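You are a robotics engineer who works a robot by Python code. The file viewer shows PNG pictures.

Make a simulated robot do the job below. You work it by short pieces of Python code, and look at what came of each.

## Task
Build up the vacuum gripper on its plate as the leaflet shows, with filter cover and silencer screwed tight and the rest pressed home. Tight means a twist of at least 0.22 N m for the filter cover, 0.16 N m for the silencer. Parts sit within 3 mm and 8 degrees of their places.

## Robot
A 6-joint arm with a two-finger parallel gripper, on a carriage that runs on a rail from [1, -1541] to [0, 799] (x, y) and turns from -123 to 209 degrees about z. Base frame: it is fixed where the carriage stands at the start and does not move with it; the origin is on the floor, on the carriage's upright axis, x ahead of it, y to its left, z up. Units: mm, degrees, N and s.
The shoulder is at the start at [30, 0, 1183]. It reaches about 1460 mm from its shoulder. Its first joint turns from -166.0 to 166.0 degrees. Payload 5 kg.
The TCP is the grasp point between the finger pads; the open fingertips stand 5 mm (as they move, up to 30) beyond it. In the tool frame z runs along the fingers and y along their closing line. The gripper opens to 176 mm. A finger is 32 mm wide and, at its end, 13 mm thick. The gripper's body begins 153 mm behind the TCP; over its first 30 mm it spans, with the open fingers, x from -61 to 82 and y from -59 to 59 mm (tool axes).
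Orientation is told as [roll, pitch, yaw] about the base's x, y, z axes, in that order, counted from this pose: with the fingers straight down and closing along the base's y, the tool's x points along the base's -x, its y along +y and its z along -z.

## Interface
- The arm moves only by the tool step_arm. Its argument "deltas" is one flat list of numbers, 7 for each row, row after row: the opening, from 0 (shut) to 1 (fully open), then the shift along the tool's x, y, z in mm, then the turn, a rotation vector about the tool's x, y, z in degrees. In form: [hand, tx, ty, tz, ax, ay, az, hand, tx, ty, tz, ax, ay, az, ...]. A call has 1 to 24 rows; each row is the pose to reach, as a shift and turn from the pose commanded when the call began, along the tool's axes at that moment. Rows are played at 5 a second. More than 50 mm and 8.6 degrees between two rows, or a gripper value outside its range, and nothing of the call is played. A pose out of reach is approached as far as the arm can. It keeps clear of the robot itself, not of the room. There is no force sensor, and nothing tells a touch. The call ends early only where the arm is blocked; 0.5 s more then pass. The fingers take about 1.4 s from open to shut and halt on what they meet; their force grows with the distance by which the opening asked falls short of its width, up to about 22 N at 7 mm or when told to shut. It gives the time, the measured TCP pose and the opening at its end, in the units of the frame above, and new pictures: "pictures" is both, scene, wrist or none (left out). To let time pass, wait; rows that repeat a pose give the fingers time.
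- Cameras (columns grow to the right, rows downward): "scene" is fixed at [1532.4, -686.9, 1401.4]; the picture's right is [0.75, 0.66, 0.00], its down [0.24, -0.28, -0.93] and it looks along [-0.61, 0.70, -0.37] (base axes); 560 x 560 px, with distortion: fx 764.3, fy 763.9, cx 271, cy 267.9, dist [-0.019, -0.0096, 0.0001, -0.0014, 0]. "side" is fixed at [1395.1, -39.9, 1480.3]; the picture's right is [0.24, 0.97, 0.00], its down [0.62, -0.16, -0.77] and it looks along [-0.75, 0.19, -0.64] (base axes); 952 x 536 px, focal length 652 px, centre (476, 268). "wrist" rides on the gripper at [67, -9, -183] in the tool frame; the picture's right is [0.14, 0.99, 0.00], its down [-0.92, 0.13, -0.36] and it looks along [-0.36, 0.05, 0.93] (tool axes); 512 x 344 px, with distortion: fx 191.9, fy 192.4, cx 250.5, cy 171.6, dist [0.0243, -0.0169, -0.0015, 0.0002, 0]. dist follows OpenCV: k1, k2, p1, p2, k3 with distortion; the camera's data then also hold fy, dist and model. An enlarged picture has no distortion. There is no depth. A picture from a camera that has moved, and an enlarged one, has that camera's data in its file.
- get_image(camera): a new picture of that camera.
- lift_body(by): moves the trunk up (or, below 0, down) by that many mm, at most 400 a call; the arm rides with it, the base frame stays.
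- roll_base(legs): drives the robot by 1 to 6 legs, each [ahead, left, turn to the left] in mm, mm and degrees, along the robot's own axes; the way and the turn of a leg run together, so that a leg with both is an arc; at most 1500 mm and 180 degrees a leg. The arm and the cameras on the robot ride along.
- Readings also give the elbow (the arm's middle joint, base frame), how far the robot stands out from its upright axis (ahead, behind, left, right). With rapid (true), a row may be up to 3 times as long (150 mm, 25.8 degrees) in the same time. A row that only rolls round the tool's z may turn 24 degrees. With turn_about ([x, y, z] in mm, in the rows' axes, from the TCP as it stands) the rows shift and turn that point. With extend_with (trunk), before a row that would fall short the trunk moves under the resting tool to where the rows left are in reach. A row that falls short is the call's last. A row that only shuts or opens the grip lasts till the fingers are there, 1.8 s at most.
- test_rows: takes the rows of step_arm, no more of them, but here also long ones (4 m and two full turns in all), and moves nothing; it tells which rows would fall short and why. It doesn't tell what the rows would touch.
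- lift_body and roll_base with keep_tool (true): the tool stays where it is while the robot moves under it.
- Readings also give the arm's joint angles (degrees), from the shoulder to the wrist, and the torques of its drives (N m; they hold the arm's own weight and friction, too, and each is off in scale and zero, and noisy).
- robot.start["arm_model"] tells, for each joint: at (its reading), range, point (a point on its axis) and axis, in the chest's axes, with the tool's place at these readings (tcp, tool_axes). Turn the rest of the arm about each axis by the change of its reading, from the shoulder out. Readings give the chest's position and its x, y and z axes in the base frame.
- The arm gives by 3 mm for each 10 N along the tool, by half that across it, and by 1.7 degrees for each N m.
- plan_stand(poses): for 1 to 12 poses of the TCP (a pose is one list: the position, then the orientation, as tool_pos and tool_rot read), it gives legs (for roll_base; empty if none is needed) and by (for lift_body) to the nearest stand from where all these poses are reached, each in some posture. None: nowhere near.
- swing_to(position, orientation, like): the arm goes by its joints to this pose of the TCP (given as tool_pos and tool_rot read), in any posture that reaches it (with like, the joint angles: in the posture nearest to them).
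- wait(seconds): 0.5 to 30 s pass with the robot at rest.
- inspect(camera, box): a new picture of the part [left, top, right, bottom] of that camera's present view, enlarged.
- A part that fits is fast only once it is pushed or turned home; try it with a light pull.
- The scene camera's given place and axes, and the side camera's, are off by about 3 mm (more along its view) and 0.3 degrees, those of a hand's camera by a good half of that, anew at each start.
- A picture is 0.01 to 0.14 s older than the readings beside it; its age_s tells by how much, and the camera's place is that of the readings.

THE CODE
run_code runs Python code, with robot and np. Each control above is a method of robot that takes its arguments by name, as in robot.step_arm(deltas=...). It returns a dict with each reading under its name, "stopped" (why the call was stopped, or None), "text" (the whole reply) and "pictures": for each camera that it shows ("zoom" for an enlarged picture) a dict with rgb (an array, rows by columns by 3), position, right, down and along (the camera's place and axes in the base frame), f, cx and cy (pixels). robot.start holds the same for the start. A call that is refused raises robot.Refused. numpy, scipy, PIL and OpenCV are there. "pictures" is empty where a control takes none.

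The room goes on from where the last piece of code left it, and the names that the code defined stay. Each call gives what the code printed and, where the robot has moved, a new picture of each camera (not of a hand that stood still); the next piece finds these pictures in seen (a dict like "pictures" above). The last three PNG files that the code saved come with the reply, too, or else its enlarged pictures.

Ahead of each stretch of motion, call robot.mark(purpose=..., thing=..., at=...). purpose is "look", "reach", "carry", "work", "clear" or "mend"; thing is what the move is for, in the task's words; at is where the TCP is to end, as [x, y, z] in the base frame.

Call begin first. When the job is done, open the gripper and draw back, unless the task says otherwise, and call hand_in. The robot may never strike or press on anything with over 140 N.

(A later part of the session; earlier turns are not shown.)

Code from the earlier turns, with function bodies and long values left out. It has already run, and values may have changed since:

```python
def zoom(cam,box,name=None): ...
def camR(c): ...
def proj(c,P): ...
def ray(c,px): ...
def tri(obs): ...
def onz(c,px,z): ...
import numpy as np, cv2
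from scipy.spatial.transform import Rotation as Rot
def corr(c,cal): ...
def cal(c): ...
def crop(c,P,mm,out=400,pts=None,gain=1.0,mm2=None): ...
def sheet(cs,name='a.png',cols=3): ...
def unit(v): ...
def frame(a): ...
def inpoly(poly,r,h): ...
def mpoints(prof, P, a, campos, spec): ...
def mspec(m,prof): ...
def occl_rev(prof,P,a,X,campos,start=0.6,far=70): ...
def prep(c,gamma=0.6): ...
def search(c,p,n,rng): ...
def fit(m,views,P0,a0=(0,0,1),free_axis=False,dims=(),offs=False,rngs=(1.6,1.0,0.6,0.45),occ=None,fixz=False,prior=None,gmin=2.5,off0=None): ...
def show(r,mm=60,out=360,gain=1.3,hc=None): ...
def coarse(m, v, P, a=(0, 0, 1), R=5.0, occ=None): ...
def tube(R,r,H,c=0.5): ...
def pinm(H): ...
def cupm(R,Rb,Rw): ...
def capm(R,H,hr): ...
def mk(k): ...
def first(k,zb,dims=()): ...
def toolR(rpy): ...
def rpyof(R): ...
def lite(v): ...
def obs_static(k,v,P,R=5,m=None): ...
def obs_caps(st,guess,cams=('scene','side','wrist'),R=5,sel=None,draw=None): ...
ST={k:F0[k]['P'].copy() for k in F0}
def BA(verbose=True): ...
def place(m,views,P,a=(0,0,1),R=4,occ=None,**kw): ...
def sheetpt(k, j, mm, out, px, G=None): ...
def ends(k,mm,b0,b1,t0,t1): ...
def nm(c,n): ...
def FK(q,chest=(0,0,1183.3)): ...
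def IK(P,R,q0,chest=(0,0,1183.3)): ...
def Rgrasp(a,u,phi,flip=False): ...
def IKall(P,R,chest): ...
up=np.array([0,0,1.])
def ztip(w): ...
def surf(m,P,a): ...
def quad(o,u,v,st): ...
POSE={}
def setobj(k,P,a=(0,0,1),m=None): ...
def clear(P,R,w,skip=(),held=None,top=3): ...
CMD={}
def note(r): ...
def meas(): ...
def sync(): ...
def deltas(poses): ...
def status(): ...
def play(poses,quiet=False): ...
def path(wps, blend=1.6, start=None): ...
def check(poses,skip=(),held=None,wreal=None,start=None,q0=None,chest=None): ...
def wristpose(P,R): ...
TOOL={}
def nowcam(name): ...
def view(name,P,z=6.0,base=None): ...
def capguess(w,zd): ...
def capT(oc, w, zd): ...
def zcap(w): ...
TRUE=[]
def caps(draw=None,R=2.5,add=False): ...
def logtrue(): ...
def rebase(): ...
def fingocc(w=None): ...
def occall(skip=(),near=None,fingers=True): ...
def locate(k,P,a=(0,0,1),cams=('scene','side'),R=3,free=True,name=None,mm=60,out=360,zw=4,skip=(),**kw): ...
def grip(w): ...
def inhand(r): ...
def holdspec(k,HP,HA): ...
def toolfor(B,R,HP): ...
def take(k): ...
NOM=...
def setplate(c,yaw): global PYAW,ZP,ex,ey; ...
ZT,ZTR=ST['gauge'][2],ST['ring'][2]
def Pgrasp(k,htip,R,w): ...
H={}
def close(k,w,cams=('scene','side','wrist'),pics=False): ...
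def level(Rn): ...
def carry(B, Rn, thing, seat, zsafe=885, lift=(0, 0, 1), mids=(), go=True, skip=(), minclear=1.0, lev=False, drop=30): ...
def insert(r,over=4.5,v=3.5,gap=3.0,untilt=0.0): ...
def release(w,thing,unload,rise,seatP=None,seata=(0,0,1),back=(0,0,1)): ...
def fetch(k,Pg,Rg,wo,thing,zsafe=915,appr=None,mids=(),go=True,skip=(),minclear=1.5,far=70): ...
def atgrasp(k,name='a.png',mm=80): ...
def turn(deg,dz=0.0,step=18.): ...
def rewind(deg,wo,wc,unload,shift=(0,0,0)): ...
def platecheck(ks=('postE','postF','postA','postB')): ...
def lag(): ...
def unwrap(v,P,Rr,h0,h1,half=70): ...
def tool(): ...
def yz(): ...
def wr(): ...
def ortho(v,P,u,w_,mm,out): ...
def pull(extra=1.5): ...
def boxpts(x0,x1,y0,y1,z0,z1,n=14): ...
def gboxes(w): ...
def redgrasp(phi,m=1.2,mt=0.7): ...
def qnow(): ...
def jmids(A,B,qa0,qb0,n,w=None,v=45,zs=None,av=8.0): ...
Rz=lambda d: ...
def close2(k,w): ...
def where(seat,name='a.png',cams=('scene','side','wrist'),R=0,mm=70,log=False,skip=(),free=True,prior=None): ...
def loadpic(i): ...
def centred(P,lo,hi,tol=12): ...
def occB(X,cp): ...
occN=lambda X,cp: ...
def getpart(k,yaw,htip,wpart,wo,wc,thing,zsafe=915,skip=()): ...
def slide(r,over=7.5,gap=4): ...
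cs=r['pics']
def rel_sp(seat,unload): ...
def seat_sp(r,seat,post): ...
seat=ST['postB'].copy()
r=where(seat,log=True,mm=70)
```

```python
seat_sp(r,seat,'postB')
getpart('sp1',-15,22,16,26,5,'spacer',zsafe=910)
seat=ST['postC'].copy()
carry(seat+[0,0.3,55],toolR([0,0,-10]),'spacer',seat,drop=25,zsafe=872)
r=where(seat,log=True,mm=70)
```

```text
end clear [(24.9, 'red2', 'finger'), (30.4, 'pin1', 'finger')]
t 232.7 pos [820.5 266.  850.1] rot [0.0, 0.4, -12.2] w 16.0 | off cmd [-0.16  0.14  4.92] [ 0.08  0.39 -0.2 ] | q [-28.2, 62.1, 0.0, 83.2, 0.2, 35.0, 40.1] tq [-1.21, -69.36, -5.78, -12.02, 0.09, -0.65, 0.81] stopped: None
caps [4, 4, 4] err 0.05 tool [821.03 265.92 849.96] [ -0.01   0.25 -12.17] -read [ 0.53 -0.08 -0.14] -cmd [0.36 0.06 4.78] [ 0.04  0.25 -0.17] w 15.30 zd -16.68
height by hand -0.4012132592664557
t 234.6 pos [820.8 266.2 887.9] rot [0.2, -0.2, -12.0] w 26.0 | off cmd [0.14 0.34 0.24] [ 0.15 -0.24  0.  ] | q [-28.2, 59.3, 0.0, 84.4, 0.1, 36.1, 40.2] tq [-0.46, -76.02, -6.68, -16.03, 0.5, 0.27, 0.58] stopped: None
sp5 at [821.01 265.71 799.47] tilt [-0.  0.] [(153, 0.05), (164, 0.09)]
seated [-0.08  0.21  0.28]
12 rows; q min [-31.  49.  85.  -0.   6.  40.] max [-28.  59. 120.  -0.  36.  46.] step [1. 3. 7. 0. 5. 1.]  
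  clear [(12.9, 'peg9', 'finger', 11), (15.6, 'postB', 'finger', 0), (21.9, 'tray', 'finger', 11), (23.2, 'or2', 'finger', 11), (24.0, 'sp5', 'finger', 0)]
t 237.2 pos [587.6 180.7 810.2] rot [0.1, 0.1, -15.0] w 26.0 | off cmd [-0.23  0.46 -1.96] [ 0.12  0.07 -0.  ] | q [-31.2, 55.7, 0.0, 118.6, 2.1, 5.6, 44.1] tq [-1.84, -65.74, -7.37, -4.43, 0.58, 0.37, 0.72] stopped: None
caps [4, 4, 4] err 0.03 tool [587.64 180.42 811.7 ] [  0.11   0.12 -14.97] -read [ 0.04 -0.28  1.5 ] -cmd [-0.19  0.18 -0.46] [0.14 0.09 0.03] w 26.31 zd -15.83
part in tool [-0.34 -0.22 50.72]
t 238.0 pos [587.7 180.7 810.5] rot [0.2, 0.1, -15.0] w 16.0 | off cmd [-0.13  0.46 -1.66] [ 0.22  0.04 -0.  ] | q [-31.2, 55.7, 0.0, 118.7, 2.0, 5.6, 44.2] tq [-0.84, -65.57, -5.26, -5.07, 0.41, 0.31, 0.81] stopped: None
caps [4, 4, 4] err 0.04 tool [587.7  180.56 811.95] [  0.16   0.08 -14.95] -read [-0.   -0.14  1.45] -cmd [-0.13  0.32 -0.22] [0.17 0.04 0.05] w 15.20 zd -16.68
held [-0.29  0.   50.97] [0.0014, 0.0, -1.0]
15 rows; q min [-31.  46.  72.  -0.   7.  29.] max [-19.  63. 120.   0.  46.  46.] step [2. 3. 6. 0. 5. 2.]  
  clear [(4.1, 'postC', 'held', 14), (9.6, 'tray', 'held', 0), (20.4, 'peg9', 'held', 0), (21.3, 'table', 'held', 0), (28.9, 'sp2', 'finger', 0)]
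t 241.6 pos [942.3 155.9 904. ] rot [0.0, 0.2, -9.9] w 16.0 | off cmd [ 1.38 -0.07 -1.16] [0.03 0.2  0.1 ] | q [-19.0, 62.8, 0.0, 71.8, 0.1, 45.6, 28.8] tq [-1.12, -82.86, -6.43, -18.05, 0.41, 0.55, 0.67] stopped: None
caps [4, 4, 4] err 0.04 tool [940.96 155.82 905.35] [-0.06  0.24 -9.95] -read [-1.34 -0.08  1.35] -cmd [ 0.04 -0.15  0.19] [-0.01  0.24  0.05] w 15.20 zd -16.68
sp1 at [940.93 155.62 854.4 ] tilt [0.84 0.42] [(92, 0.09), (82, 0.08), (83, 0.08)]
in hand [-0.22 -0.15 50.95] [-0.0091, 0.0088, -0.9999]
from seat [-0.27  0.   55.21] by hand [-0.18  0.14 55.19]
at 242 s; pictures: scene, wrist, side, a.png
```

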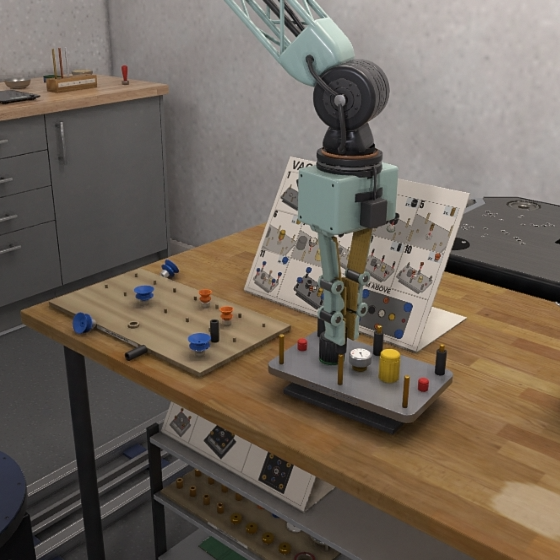

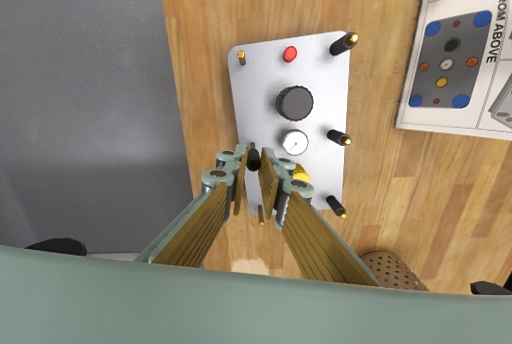

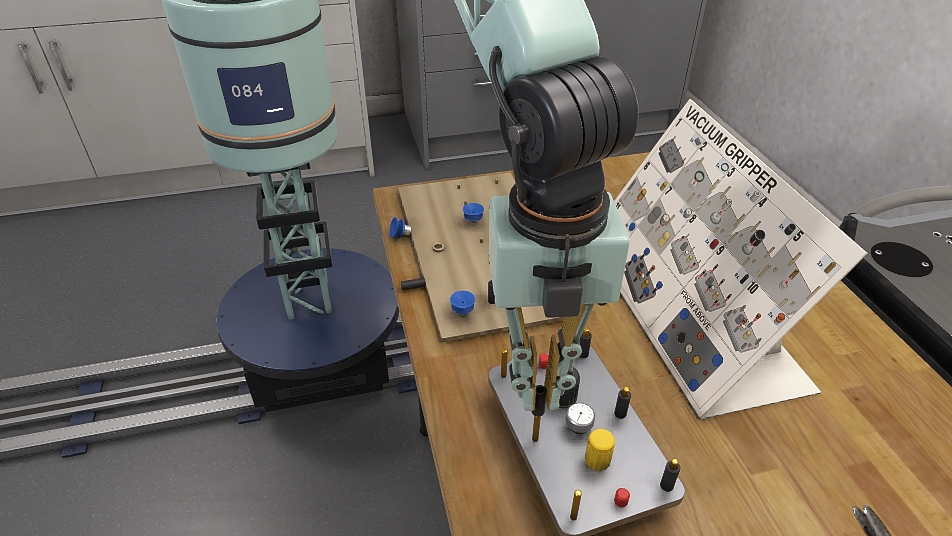

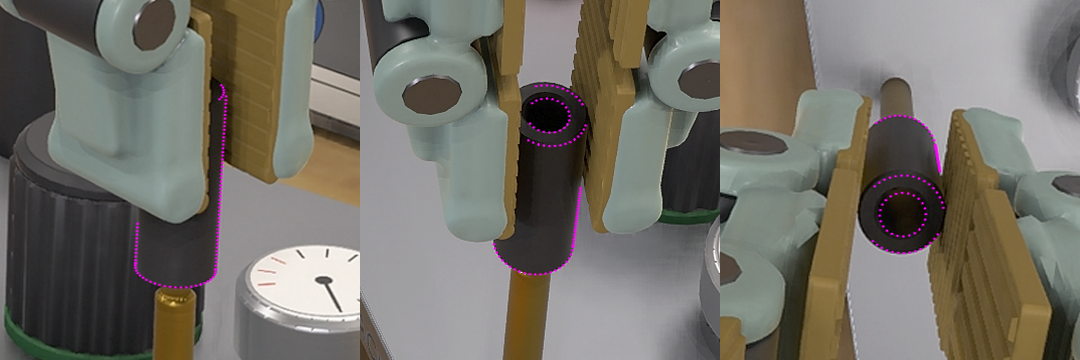

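```python
seat_sp(r,seat,'postC')
getpart('sp2',-45,22,16,26,5,'spacer',zsafe=910)
seat=ST['postE'].copy()
carry(seat+[0,0.2,55],toolR([0,0,-25]),'spacer',seat,drop=25,zsafe=875)
r=where(seat,log=True,mm=70)
```

```text
end clear [(12.5, 'gauge', 'finger'), (22.7, 'yellow', 'finger')]
t 244.0 pos [940.7 155.5 850.7] rot [0.1, -0.2, -9.9] w 16.0 | off cmd [-0.49 -0.47  6.24] [ 0.06 -0.21  0.1 ] | q [-19.1, 66.3, 0.0, 71.3, -0.1, 42.1, 29.1] tq [-1.6, -70.97, -5.79, -16.11, 0.26, -0.08, 0.75] stopped: None
caps [4, 4, 4] err 0.07 tool [940.87 155.65 849.94] [ 0.05 -0.27 -9.89] -read [ 0.17  0.15 -0.76] -cmd [-0.32 -0.32  5.49] [ 0.01 -0.27  0.11] w 15.18 zd -16.68
height by hand -0.21846267702301247
t 245.9 pos [941.4 156.1 887.3] rot [0.2, -0.1, -9.9] w 25.6 | off cmd [ 0.21  0.13 -0.34] [ 0.18 -0.13  0.1 ] | q [-19.0, 63.8, 0.0, 72.0, 0.1, 44.1, 28.8] tq [-0.45, -82.59, -5.31, -18.28, 0.31, 0.3, 0.68] stopped: None
sp1 at [941.09 155.66 799.12] tilt [-0.  0.] [(175, 0.06), (176, 0.08)]
seated [-0.11  0.04 -0.07]
13 rows; q min [-29.  50.  73.  -0.  11.  30.] max [-19.  63. 113.   0.  44.  74.] step [2. 3. 7. 0. 4. 8.]  
  clear [(14.3, 'blue2', 'finger', 11), (14.5, 'peg10', 'finger', 12), (16.2, 'postC', 'finger', 0), (21.9, 'tray', 'finger', 12), (24.2, 'sp1', 'finger', 0)]
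t 249.0 pos [644.  182.8 813.1] rot [0.1, -0.1, -44.9] w 25.6 | off cmd [1.1  0.54 0.94] [ 0.   -0.14  0.1 ] | q [-29.1, 56.7, 0.0, 112.3, -0.4, 10.8, 74.4] tq [-0.13, -68.14, -7.15, -6.68, 0.37, 0.26, 0.61] stopped: None
caps [4, 4, 4] err 0.03 tool [643.53 181.8  812.33] [  0.07  -0.11 -44.89] -read [-0.47 -1.   -0.77] -cmd [ 0.63 -0.46  0.17] [-0.03 -0.13  0.11] w 26.15 zd -15.79
part in tool [ 0.87 -0.18 51.36]
t 249.5 pos [644.  182.8 813.1] rot [0.0, -0.1, -45.1] w 16.0 | off cmd [1.1  0.54 0.94] [-0.07 -0.07 -0.1 ] | q [-29.1, 56.7, 0.0, 112.4, -0.4, 10.8, 74.4] tq [-0.53, -67.47, -5.52, -6.88, 0.09, 0.35, 0.76] stopped: None
caps [4, 4, 4] err 0.03 tool [643.59 181.72 812.38] [  0.1   -0.12 -44.96] -read [-0.41 -1.08 -0.72] -cmd [ 0.69 -0.54  0.22] [-0.01 -0.15  0.04] w 15.37 zd -16.65
held [ 0.97  0.   51.41] [-0.0021, 0.0, -1.0]
16 rows; q min [-29.  49.  44.  -0.  12.  43.] max [-18.  74. 113.   0.  63.  74.] step [1. 4. 9. 0. 5. 4.]  
  clear [(4.1, 'postE', 'held', 15), (9.4, 'tray', 'held', 0), (14.7, 'blue2', 'finger', 0), (21.2, 'table', 'held', 0), (24.3, 'peg10', 'held', 0)]
t 253.4 pos [1052.1  163.4  906.3] rot [0.4, 0.1, -25.1] w 16.0 | off cmd [ 0.45 -1.67  0.7 ] [ 0.4  -0.08 -0.1 ] | q [-17.5, 73.5, 0.0, 44.7, 0.3, 61.7, 42.4] tq [-1.28, -89.96, -6.97, -20.87, 0.57, 0.28, 0.86] stopped: None
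caps [4, 4, 4] err 0.04 tool [1052.16  164.31  906.08] [  0.28   0.04 -25.09] -read [ 0.06  0.91 -0.22] -cmd [ 0.5  -0.76  0.48] [ 0.27 -0.08 -0.09] w 15.29 zd -16.68
sp2 at [1051.33  164.88  855.1 ] tilt [-0.02 -0.12] [(93, 0.08), (93, 0.06), (87, 0.09)]
in hand [ 0.95 -0.09 50.98] [0.0001, 0.0027, -1.0]
from seat [ 0.55 -0.4  55.91] by hand [ 0.57 -0.31 55.48]
at 253 s; pictures: scene, wrist, side, a.png
```

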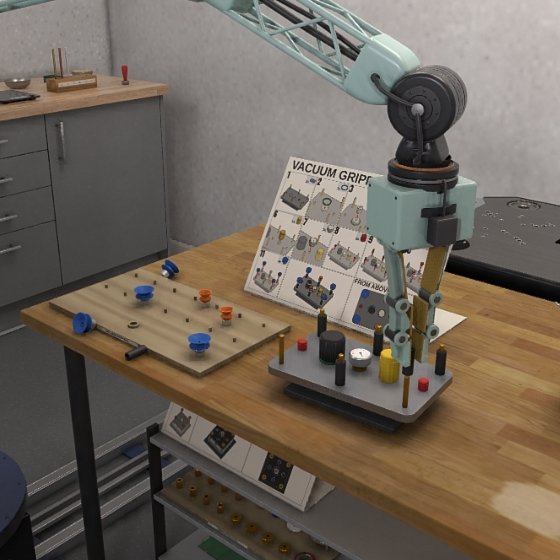

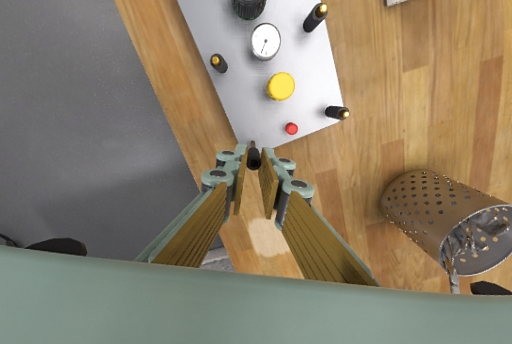

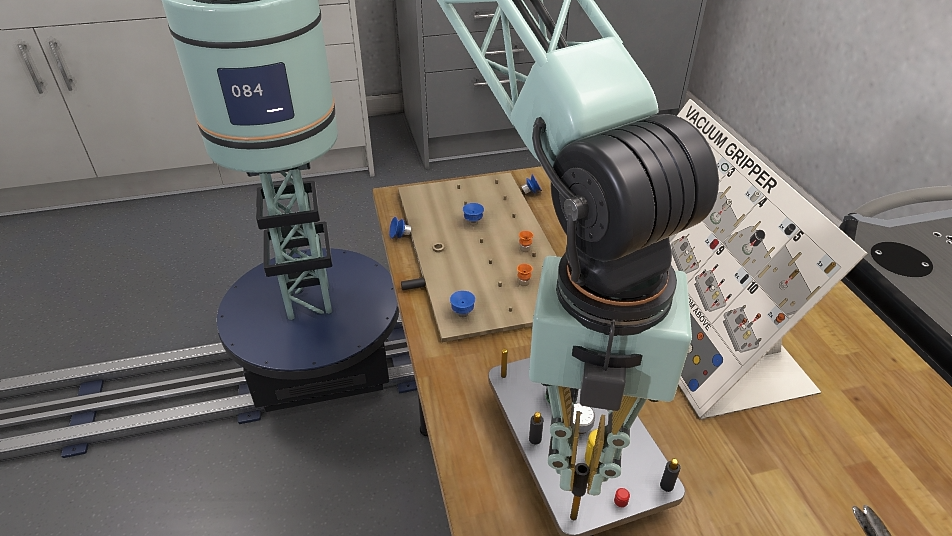

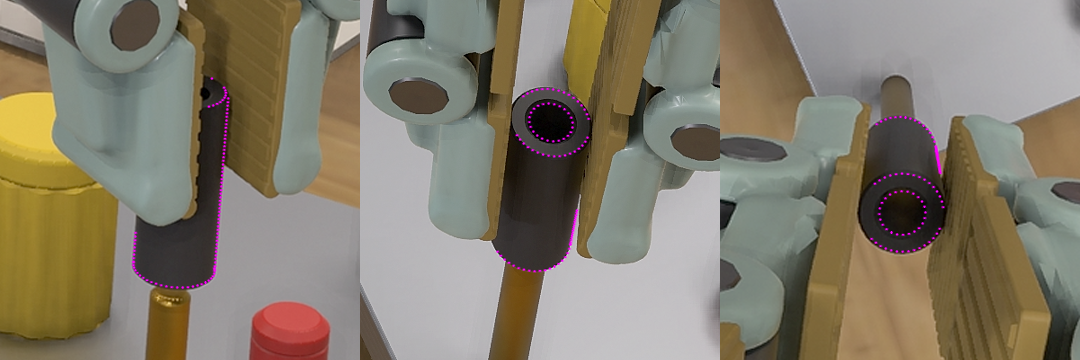

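```python
seat_sp(r,seat,'postE')
r=locate('sp6',*POSE['sp6'],R=1,name='b.png',out=300); a=unit(np.r_[r['a'][:2],0]); c=r['P']+20*r['a']; print(c,ZT)
setobj('sp6',np.r_[(c-20*a)[:2],ZT+8],a)
phi=10; Rg=Rgrasp(a,up,phi); Pb=POSE['sp6'][0]
C1=Pb+a*21+up*(-8+1.5); T=C1+16*Rg[:,0]; Pg=T-Rg[:,2]*(ztip(16)+.3)
P0,Rc=CMD['P'],CMD['R']; A=(np.r_[P0[:2]+[-15,-12],915],Rc); B=(Pg+[12,-28,70],Rg)
ps=path([(np.r_[P0[:2],902],None,None,30),(A[0],None,None,40)]+jmids(A,B,qnow(),np.array([15,90,105,76,80,-16.]),12,w=(26,29),zs=25)+[(Pg+[0,-6,22],Rg,None,25),(Pg+[0,0,3],None,None,10)])
q,dm,bad=check(ps,skip=('sp6',)); t=robot.test_rows(deltas=deltas(ps[:24]))['text']; print(t,q,clear(Pg,Rg,29,skip=('sp6',)))
```

```text
end clear [(22.8, 'red1', 'finger'), (28.3, 'pin2', 'finger')]
t 256.0 pos [1052.7  163.9  849.8] rot [0.3, 0.2, -25.1] w 16.0 | off cmd [ 1.6  -1.57  5.61] [ 0.36  0.05 -0.1 ] | q [-17.5, 77.1, 0.0, 43.1, 0.3, 59.7, 42.5] tq [-0.97, -76.33, -7.04, -17.72, 0.37, -0.22, 0.76] stopped: None
caps [4, 4, 4] err 0.02 tool [1051.49  165.17  850.42] [  0.21   0.17 -25.07] -read [-1.21  1.27  0.62] -cmd [ 0.39 -0.3   6.23] [ 0.26  0.07 -0.07] w 15.28 zd -16.65
height by hand -0.17279597771789668
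t 257.8 pos [1051.6  164.8  888.7] rot [0.4, 0.0, -25.1] w 26.1 | off cmd [ 0.5  -0.67  0.58] [ 0.36 -0.17 -0.1 ] | q [-17.5, 74.3, 0.0, 45.0, 0.3, 60.5, 42.5] tq [-0.34, -88.95, -5.37, -20.58, 0.43, 0.36, 0.7] stopped: None
sp2 at [1050.67  165.6   799.25] tilt [-0.  0.] [(179, 0.09), (183, 0.09)]
seated [-0.1   0.32  0.06]
sp6 at [564.37  83.71 757.26] tilt [0.003, -1.0, -0.011] [(186, 0.11), (187, 0.1)]
[564.43  63.71 757.04] 749.2643757529931
qa [-17.  71.  51.   0.  59.  42.] qb [ 16.  78. 116.  76.  76. -14.]
22 rows; q min [-18.  64.  46.   0.  60. -18.] max [ 16.  85. 115.  80.  76.  43.] step [2. 3. 5. 6. 2. 5.]  
  clear [(4.6, 'table', 'finger', 21), (16.1, 'postE', 'finger', 0), (20.3, 'tray', 'finger', 21), (24.8, 'sp2', 'finger', 0), (42.1, 'postC', 'finger', 3)]
every row is in reach [ 14.    84.78 112.83  79.51  76.21 -17.59] [(1.6, 'table', 'finger'), (19.7, 'tray', 'finger'), (66.4, 'tanring', 'finger')]
at 258 s; pictures: scene, wrist, side, b.png
```

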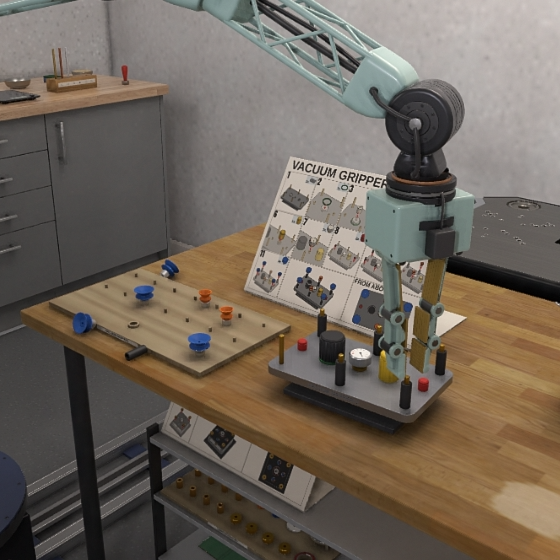

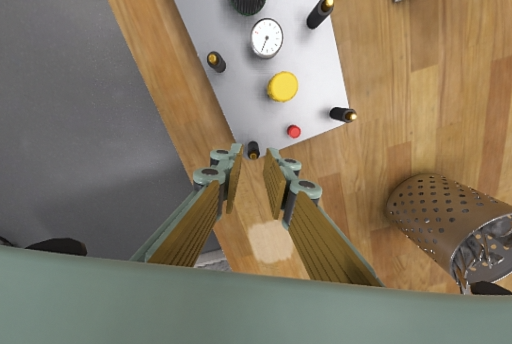

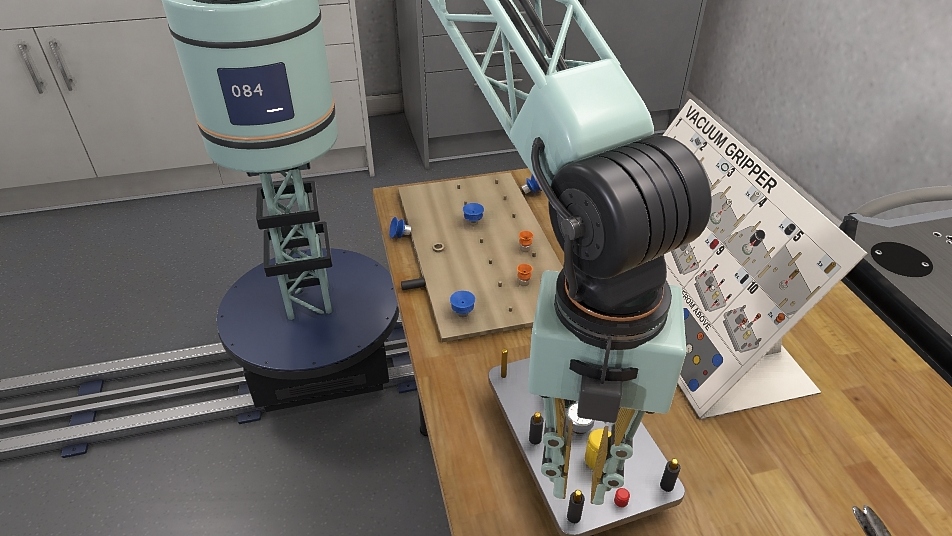

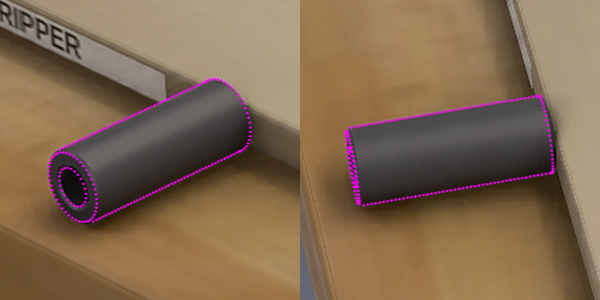

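```python
ps=path([(np.r_[P0[:2],902],None,None,30),(A[0],None,None,40)]+jmids(A,B,qnow(),np.array([15,90,105,76,80,-16.]),12,w=(26,29),zs=25)+[(Pg+[0,-6,22],Rg,None,25),(Pg+[0,0,0.5],None,None,10)])
robot.mark(purpose='reach',thing='spacer',at=np.round(Pg,1).tolist()); play(ps); atgrasp('sp6',mm=70); TRUE.pop()
P,R=tool(); print(P-Pg,np.degrees(Rot.from_matrix(R@Rg.T).as_rotvec()))
```

```text
qa [-17.  71.  51.   0.  59.  42.] qb [ 16.  78. 116.  76.  76. -14.]
t 262.4 pos [564.4  36.  772. ] rot [1.0, 80.3, -88.7] w 27.1 | off cmd [-0.1  -0.74 -0.09] [ 0.3  -0.17  0.16] | q [14.0, 85.2, 0.0, 112.3, 79.3, 76.6, -17.6] tq [-0.92, -66.88, -7.11, 4.73, -0.69, 3.45, 0.72] stopped: None
caps [4, 4, 4] err 0.02 tool [564.36  35.07 770.96] [  1.11  80.36 -88.58] -read [-0.04 -0.93 -1.04] -cmd [-0.13 -1.67 -1.13] [ 0.37 -0.18  0.18] w 28.06 zd -15.70
part in tool [-5.36  0.24 50.25] [-0.167, -0.003, -0.986]
[-0.13 -1.67 -0.63] [ 0.37 -0.18  0.18]
at 262 s; pictures: scene, wrist, side, a.png
```

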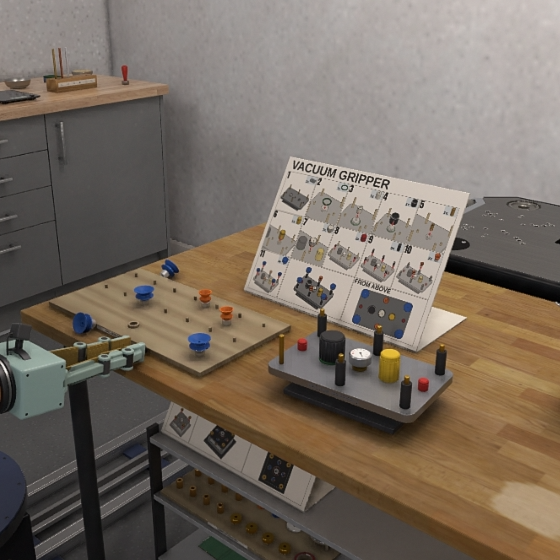

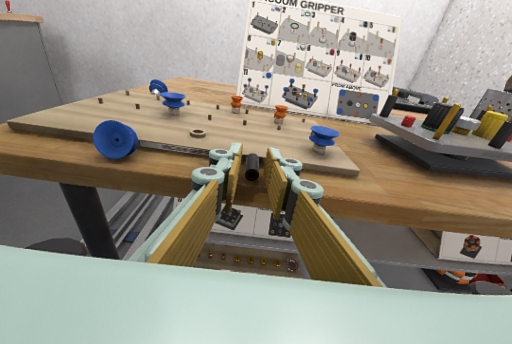

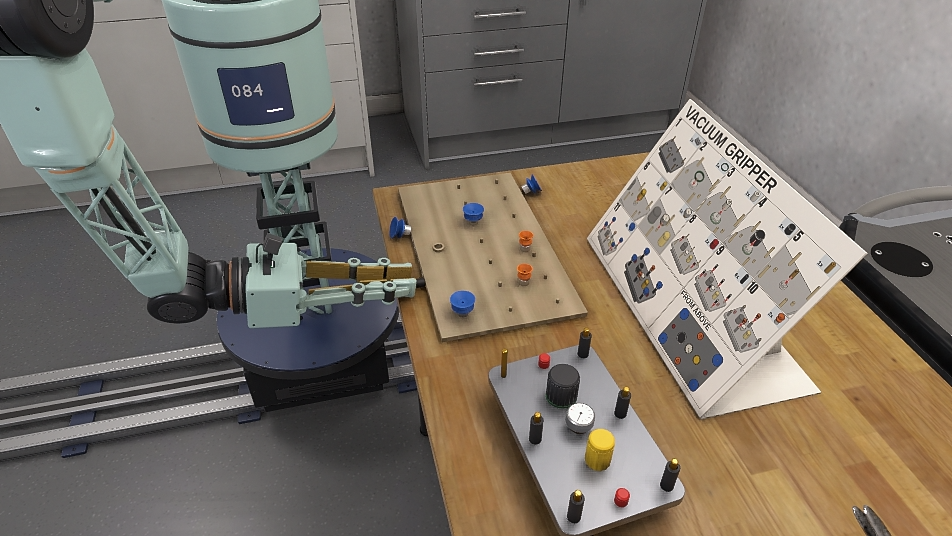

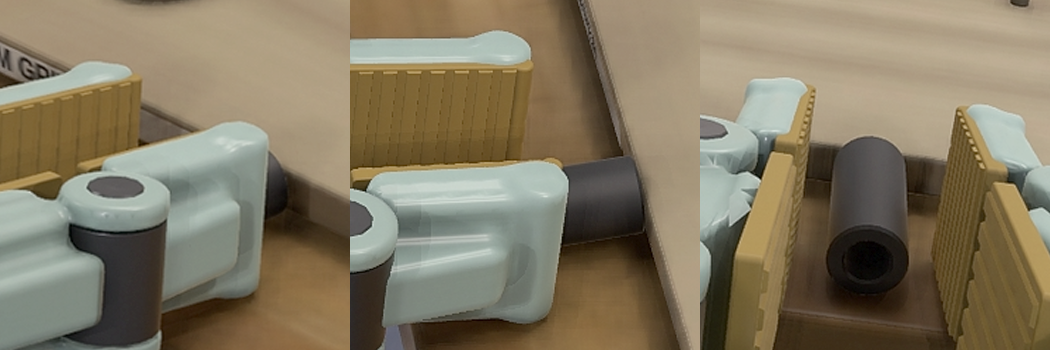

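```python
close2('sp6',5)
seat=ST['postA'].copy()
R1=level(toolR([0,0,-40])); Ph=seat+[0,0.3,55.5]-R1@H['p']; P0,Rc=CMD['P'],CMD['R']
A=(P0+[8,-8,70],Rc); B=(Ph+[-6,-4,30],R1)
wps=[(P0+[0,-3,15],None,None,11),(A[0],None,None,30)]+jmids(A,B,qnow(),np.array([-20,55,90,0,35,50.]),12,zs=35)+[(Ph+[0,0,14],None,None,20),(Ph,None,None,12)]
ps=path(wps); q,dm,bad=check(ps[1:],held=holdspec('sp6',H['p'],H['a']),wreal=16,start=ps[0]); t=robot.test_rows(deltas=deltas(ps[:24]))['text']; print(t)
assert dm>2 and not bad and t.startswith('every')
robot.mark(purpose='carry',thing='spacer',at=np.round(seat-R1@H['p'],1).tolist()); play(ps)
r=where(seat,log=True,mm=70,R=1.5)
```

```text
t 263.2 pos [564.3  35.9 772.2] rot [-0.3, 80.2, -90.1] w 15.5 | off cmd [-0.2  -0.84  0.11] [0.2  0.05 0.04] | q [14.0, 85.1, 0.0, 112.5, 79.4, 76.3, -17.5] tq [-0.64, -64.59, -6.48, 6.56, -0.53, 3.47, 0.76] stopped: None
caps [4, 4, 4] err 0.04 tool [564.27  34.91 771.22] [ -0.22  80.15 -90.  ] -read [-0.03 -0.99 -0.98] -cmd [-0.23 -1.83 -0.87] [0.15 0.04 0.07] w 15.11 zd -16.66
held [-5.4   0.   50.46] [-0.1711, 0.0, -0.9853]
qa [ 15.  79. 117.  78.  76. -16.] qb [-25.  52.  97. -19.  28.  82.]
23 rows; q min [-25.  51.  96. -20.  27. -17.] max [ 14.  84. 117.  79.  76.  83.] step [3. 3. 2. 6. 4. 6.]  
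  clear [(1.2, 'tray', 'held', 0), (4.6, 'postA', 'held', 22), (10.2, 'table', 'held', 0), (55.1, 'cover', 'finger', 22), (55.5, 'plate', 'held', 22)]
every row is in reach
Traceback (most recent call last):
  File "code89", line 8, in <module>
    assert dm>2 and not bad and t.startswith('every')
           ^^^^^^^^^^^^^^^^^^^^^^^^^^^^^^^^^^^^^^^^^^
AssertionError
at 263 s; pictures: scene, wrist, side, 1704_zoom.png, 1705_zoom.png, 1706_zoom.png
```

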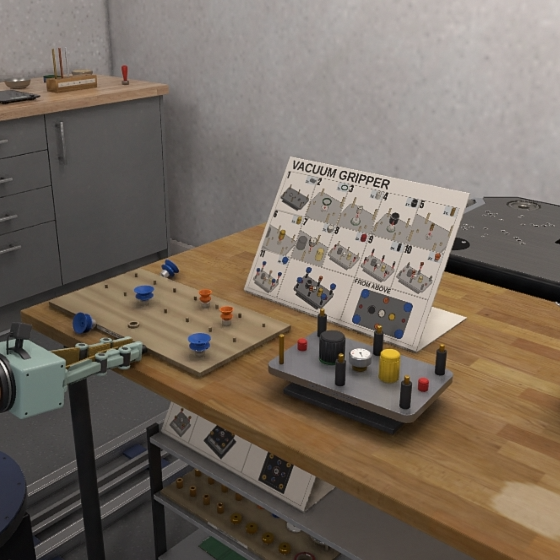

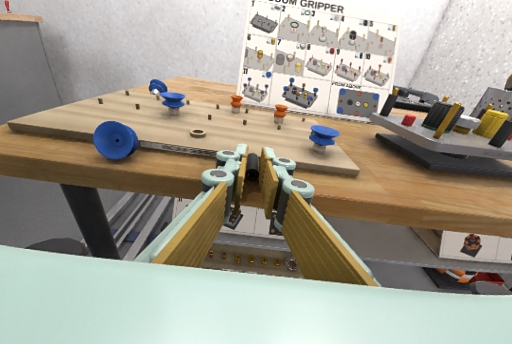

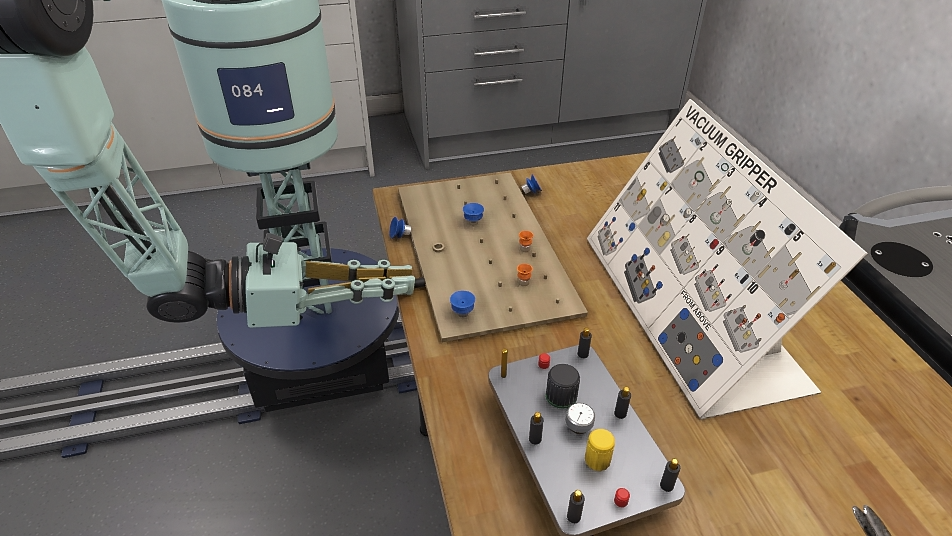

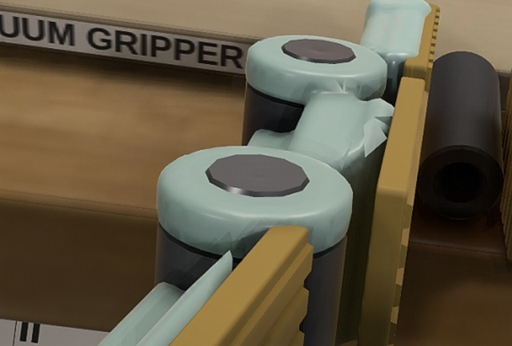

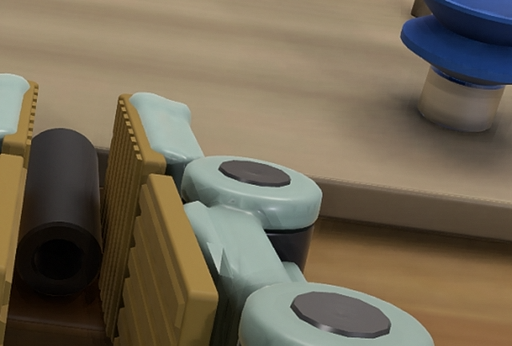

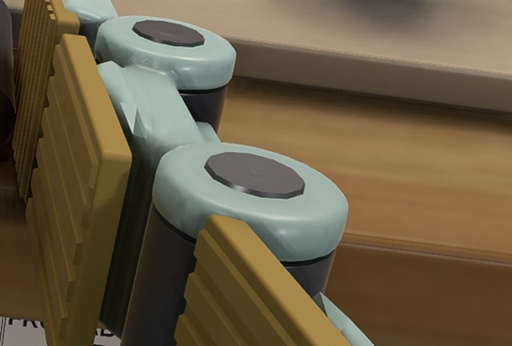

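```python
robot.mark(purpose='carry',thing='spacer',at=np.round(seat-R1@H['p'],1).tolist()); play(ps)
r=where(seat,log=True,mm=70,R=1.5)
```

```text
t 268.4 pos [820.4 155.9 903.9] rot [0.2, -9.6, -40.2] w 15.5 | off cmd [-0.54  0.67  0.41] [ 0.31  0.07 -0.17] | q [-25.0, 54.6, 0.0, 96.0, -19.8, 26.5, 82.7] tq [1.21, -73.95, -5.72, -13.68, 0.13, 0.31, 0.66] stopped: None
caps [4, 4, 4] err 0.03 tool [821.03 155.36 902.97] [  0.15  -9.67 -40.18] -read [ 0.63 -0.54 -0.93] -cmd [ 0.1   0.13 -0.51] [ 0.23  0.04 -0.15] w 15.10 zd -16.69
sp6 at [831.62 146.08 853.76] tilt [0.62 0.23] [(131, 0.07), (124, 0.09), (85, 0.07)]
in hand [-5.61 -0.4  50.88] [-0.1735, 0.0127, -0.9847]
from seat [-0.01  0.11 54.56] by hand [ 0.04  0.6  54.94]
at 268 s; pictures: scene, wrist, side, a.png
```

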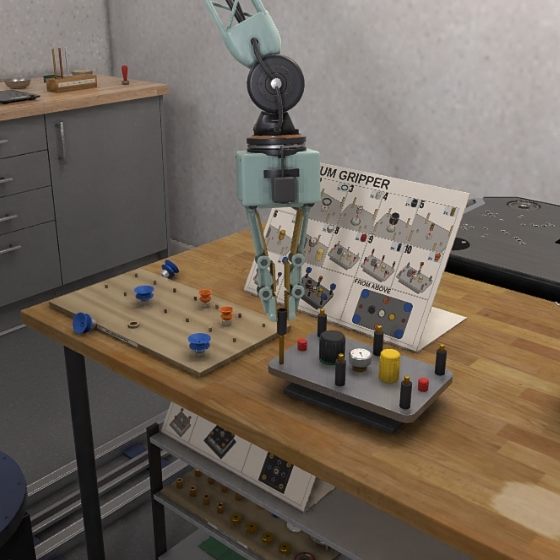

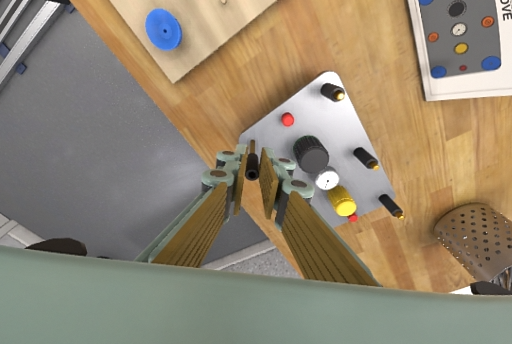

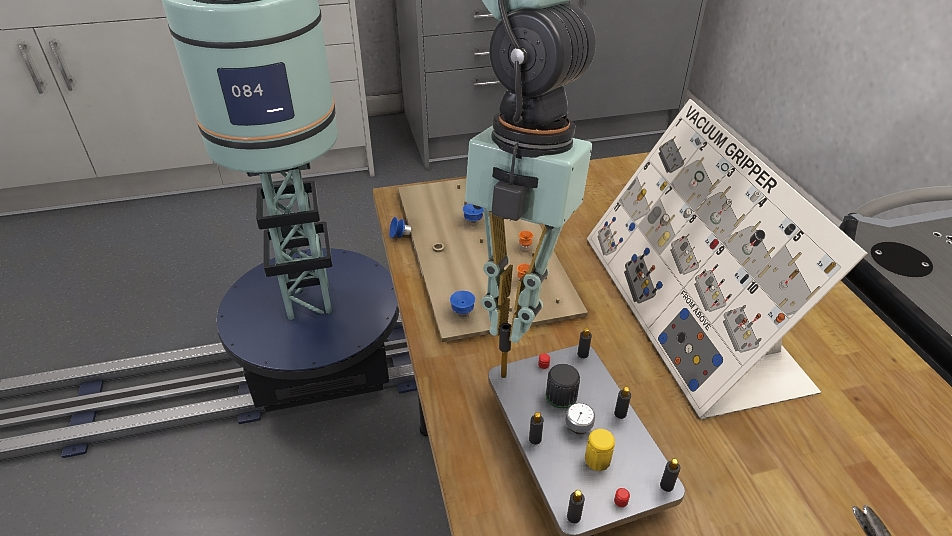

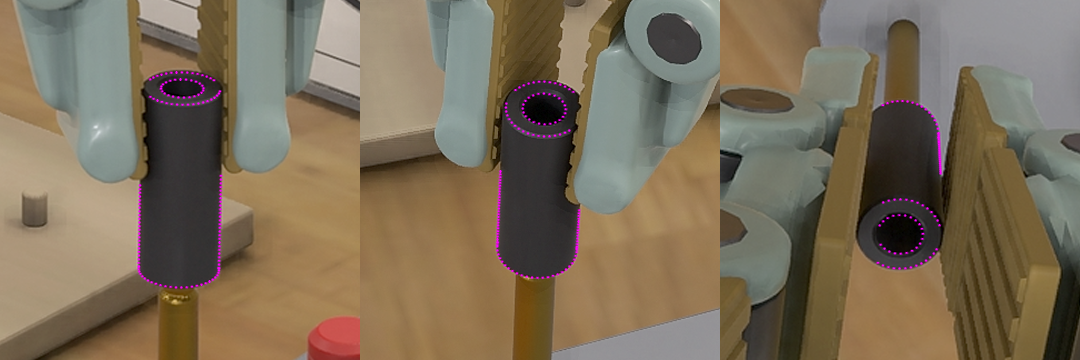

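```python
H['p']=r['hp']; seat_sp(r,seat,'postA'); rebase()
for k in ('or1','or2','blue1','blue2'):
    r=locate(k,POSE[k][0],R=1,free=False); print(r['P']-POSE[k][0]); setobj(k,np.r_[r['P'][:2],ZTR])
getpart('or2',-20,14,26,38,15,'small suction cup',zsafe=905)
seat=ST['postD']+[0,0,39.7]
carry(seat+[0,0.3,15.5],toolR([0,0,-15]),'small suction cup',seat,drop=25,zsafe=875)
r=where(seat,log=True,mm=70,R=1.5)
```

```text
end clear [(16.3, 'red2', 'finger'), (21.6, 'pin1', 'finger')]
t 271.0 pos [822.2 155.8 848.2] rot [0.0, -9.9, -40.1] w 15.5 | off cmd [1.26 0.69 4.78] [-0.03 -0.04 -0.1 ] | q [-25.1, 58.8, 0.0, 95.1, -22.6, 23.7, 85.8] tq [-3.62, -62.85, -6.64, -8.09, -0.6, -0.13, 1.66] stopped: None
caps [4, 4, 4] err 0.02 tool [820.87 155.12 848.26] [  0.02  -9.92 -40.1 ] -read [-1.33 -0.68  0.06] -cmd [-0.08  0.    4.83] [-0.03 -0.06 -0.09] w 15.10 zd -16.70
height by hand -0.09237051723550849
t 272.9 pos [821.7 154.1 886.1] rot [0.2, -9.6, -40.2] w 26.2 | off cmd [ 0.76 -1.01  0.14] [ 0.31  0.07 -0.17] | q [-25.0, 55.8, 0.0, 96.0, -20.5, 25.3, 83.5] tq [-0.33, -72.2, -6.19, -13.89, 0.07, 0.38, 0.76] stopped: None
sp6 at [831.67 145.72 799.14] tilt [-0.  0.] [(174, 0.07), (175, 0.09)]
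seated [ 0.04 -0.24 -0.05]
rebase [ 0.05 -0.08  0.04  0.03 -0.   -0.  ] left [ 0.06  0.25 -0.51]
or1 at [524.55 274.42 761.23] tilt [ 0. -0.] [(251, 0.06), (11, 0.21)]
[ 0.46 -0.53  0.25]
or2 at [611.85 245.14 760.81] tilt [0. 0.] [(252, 0.06), (87, 0.07)]
[-0.17  0.11 -0.16]
blue1 at [425.56 201.87 762.47] tilt [0. 0.] [(252, 0.06), (2, 0.16)]
[ 2.64 -2.13  1.49]
blue2 at [659.86 128.3  761.02] tilt [ 0. -0.] [(219, 0.05), (169, 0.06)]
[-0.03 -0.02  0.04]
12 rows; q min [-35.  51.  97. -20.  11.  53.] max [-25.  58. 112.  -0.  26.  83.] step [2. 2. 3. 6. 3. 8.]  
  clear [(5.3, 'peg8', 'finger', 11), (8.0, 'peg9', 'finger', 11), (14.1, 'tray', 'finger', 11), (15.8, 'postA', 'finger', 0), (23.5, 'sp6', 'finger', 0)]
t 275.5 pos [611.1 244.  806.1] rot [0.0, 0.3, -19.8] w 36.9 | off cmd [-0.75 -1.14  1.36] [0.1  0.28 0.2 ] | q [-34.6, 57.6, 0.0, 111.1, 1.0, 11.7, 53.4] tq [-1.37, -69.28, -6.28, -6.75, 0.54, 0.5, 0.65] stopped: None
caps [4, 4, 4] err 0.03 tool [611.4  244.   804.98] [ -0.14   0.27 -19.8 ] -read [ 0.3   0.   -1.12] -cmd [-0.45 -1.14  0.24] [-0.04  0.3   0.2 ] w 37.61 zd -15.24
part in tool [-0.24  1.33 44.  ]
t 276.3 pos [611.1 243.9 806.4] rot [0.0, 0.3, -19.8] w 25.2 | off cmd [-0.75 -1.24  1.66] [0.1  0.28 0.2 ] | q [-34.6, 57.5, 0.0, 111.1, 1.0, 11.6, 53.4] tq [-1.53, -68.46, -7.67, -6.47, 0.14, 0.44, 0.82] stopped: None
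caps [4, 4, 4] err 0.03 tool [611.35 243.94 805.26] [ -0.08   0.3  -19.77] -read [ 0.25  0.04 -1.14] -cmd [-0.49 -1.2   0.52] [0.03 0.31 0.23] w 24.37 zd -15.93
held [-0.29  0.   44.29] [0.0052, 0.0, -1.0]
14 rows; q min [-35.  49.  64.  -0.  12.  41.] max [-26.  66. 112.   0.  50.  55.] step [1. 3. 7. 0. 5. 2.]  
  clear [(4.3, 'postD', 'held', 13), (9.1, 'tray', 'held', 0), (15.6, 'sp4', 'held', 13), (16.9, 'peg8', 'finger', 0), (19.6, 'peg9', 'finger', 0)]
t 279.8 pos [931.7 275.7 899.1] rot [0.1, 0.0, -15.3] w 25.2 | off cmd [1.32 0.17 0.42] [ 0.1  -0.03 -0.3 ] | q [-25.8, 66.2, 0.0, 64.1, -0.2, 49.8, 41.1] tq [-0.07, -83.73, -5.87, -18.89, 0.39, 0.44, 0.74] stopped: None
caps [4, 4, 4] err 0.04 tool [930.63 275.24 898.56] [ -0.14   0.   -15.28] -read [-1.07 -0.46 -0.54] -cmd [ 0.25 -0.3  -0.12] [-0.14  0.04 -0.28] w 24.36 zd -15.89
or2 at [931.05 276.4  854.32] tilt [-1.01 -2.14] [(121, 0.1), (147, 0.07), (117, 0.09)]
in hand [-0.1   1.34 44.24] [0.0072, -0.0432, -0.999]
from seat [ 0.39  1.24 15.42] by hand [ 0.22 -0.1  15.38]
at 280 s; pictures: scene, wrist, side, a.png
```

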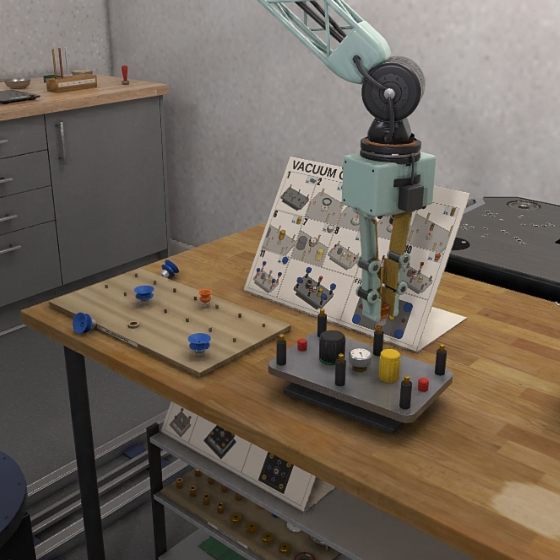

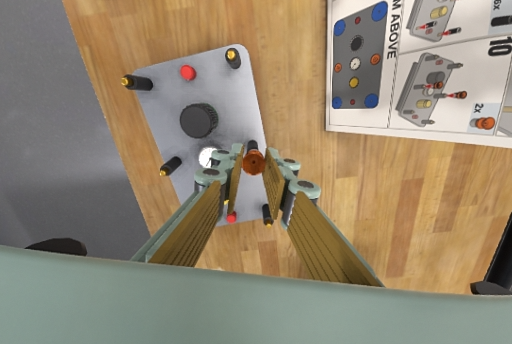

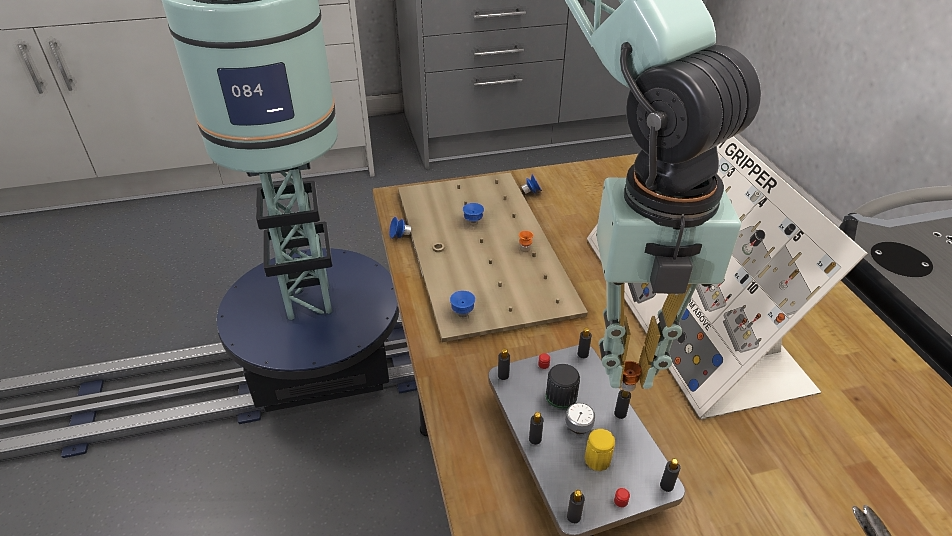

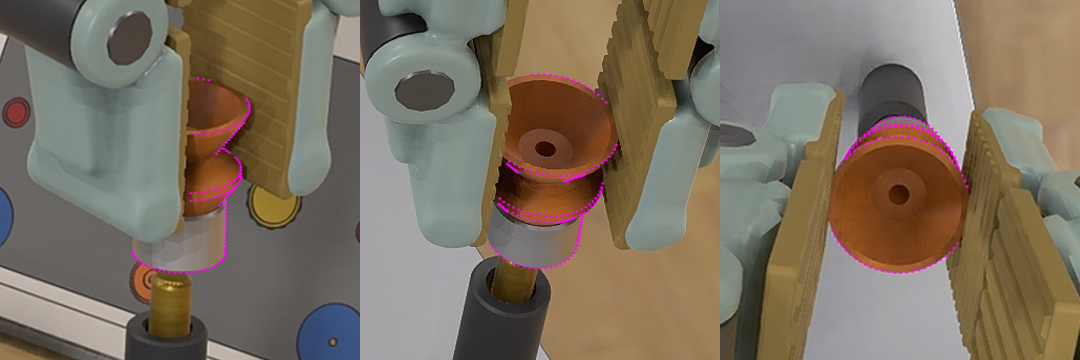

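```python
setobj('blue1',ST['blue1']); setobj('or1',ST['or1'])
H['p'],H['a']=r['hp'],r['ha']
insert(r,over=4.2,v=2.8,gap=2,untilt=1.0); r=where(seat,skip=('postD',),name=None); cs=r['pics']
robot.mark(purpose='work',thing='small suction cup',at=np.round(TOOL['P'],1).tolist())
assert r['d3'][2]<1.2
pull(2.0); r=where(seat,skip=('postD',),name=None); sheet(cs+r['pics'],'a.png')
```

```text
t 281.8 pos [930.2 276.6 883.6] rot [-2.2, 0.3, -15.1] w 25.2 | off cmd [-0.57  0.65  4.53] [ 0.1  -0.15 -0.09] | q [-26.2, 68.1, 0.0, 61.6, -1.9, 52.1, 42.6] tq [-3.21, -76.48, -5.31, -16.44, 0.79, 0.01, 0.83] stopped: None
caps [4, 4, 4] err 0.04 tool [930.95 275.5  883.22] [ -2.26   0.25 -15.18] -read [ 0.75 -1.1  -0.38] -cmd [ 0.18 -0.45  4.15] [ 0.03 -0.18 -0.17] w 24.39 zd -15.85
or2 at [930.59 275.17 839.05] tilt [ 0.1  -0.17] [(116, 0.13), (139, 0.05), (122, 0.1)]
in hand [ 0.07  1.33 44.15] [0.0021, -0.0417, -0.9991]
from seat [-0.07  0.01  0.15] by hand [ 0.09 -0.02  0.06]
t 282.4 pos [930.2 276.6 883.6] rot [-2.2, 0.2, -15.1] w 25.2 | off cmd [-0.57  0.65 -1.62] [ 0.07 -0.25 -0.09] | q [-26.3, 67.9, 0.0, 61.8, -1.9, 51.8, 42.7] tq [-3.79, -89.86, -6.01, -20.19, 0.96, 1.03, 0.56] stopped: None
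caps [4, 4, 4] err 0.04 tool [930.9  275.5  883.23] [ -2.24   0.16 -15.24] -read [ 0.7  -1.1  -0.37] -cmd [ 0.13 -0.45 -1.99] [ 0.02 -0.28 -0.23] w 24.40 zd -15.85
tool rose by 0.00621916116972443
caps [4, 4, 4] err 0.03 tool [930.89 275.49 883.25] [ -2.23   0.19 -15.22] -read [ 0.69 -1.11 -0.35] -cmd [ 0.11 -0.45 -1.97] [ 0.04 -0.25 -0.21] w 24.40 zd -15.85
or2 at [930.57 275.18 839.03] tilt [ 0.07 -0.19] [(117, 0.11), (137, 0.06), (122, 0.1)]
in hand [ 0.07  1.33 44.2 ] [0.0012, -0.0418, -0.9991]
from seat [-0.09  0.02  0.14] by hand [ 0.08 -0.02  0.1 ]
at 282 s; pictures: scene, wrist, side, a.png
```

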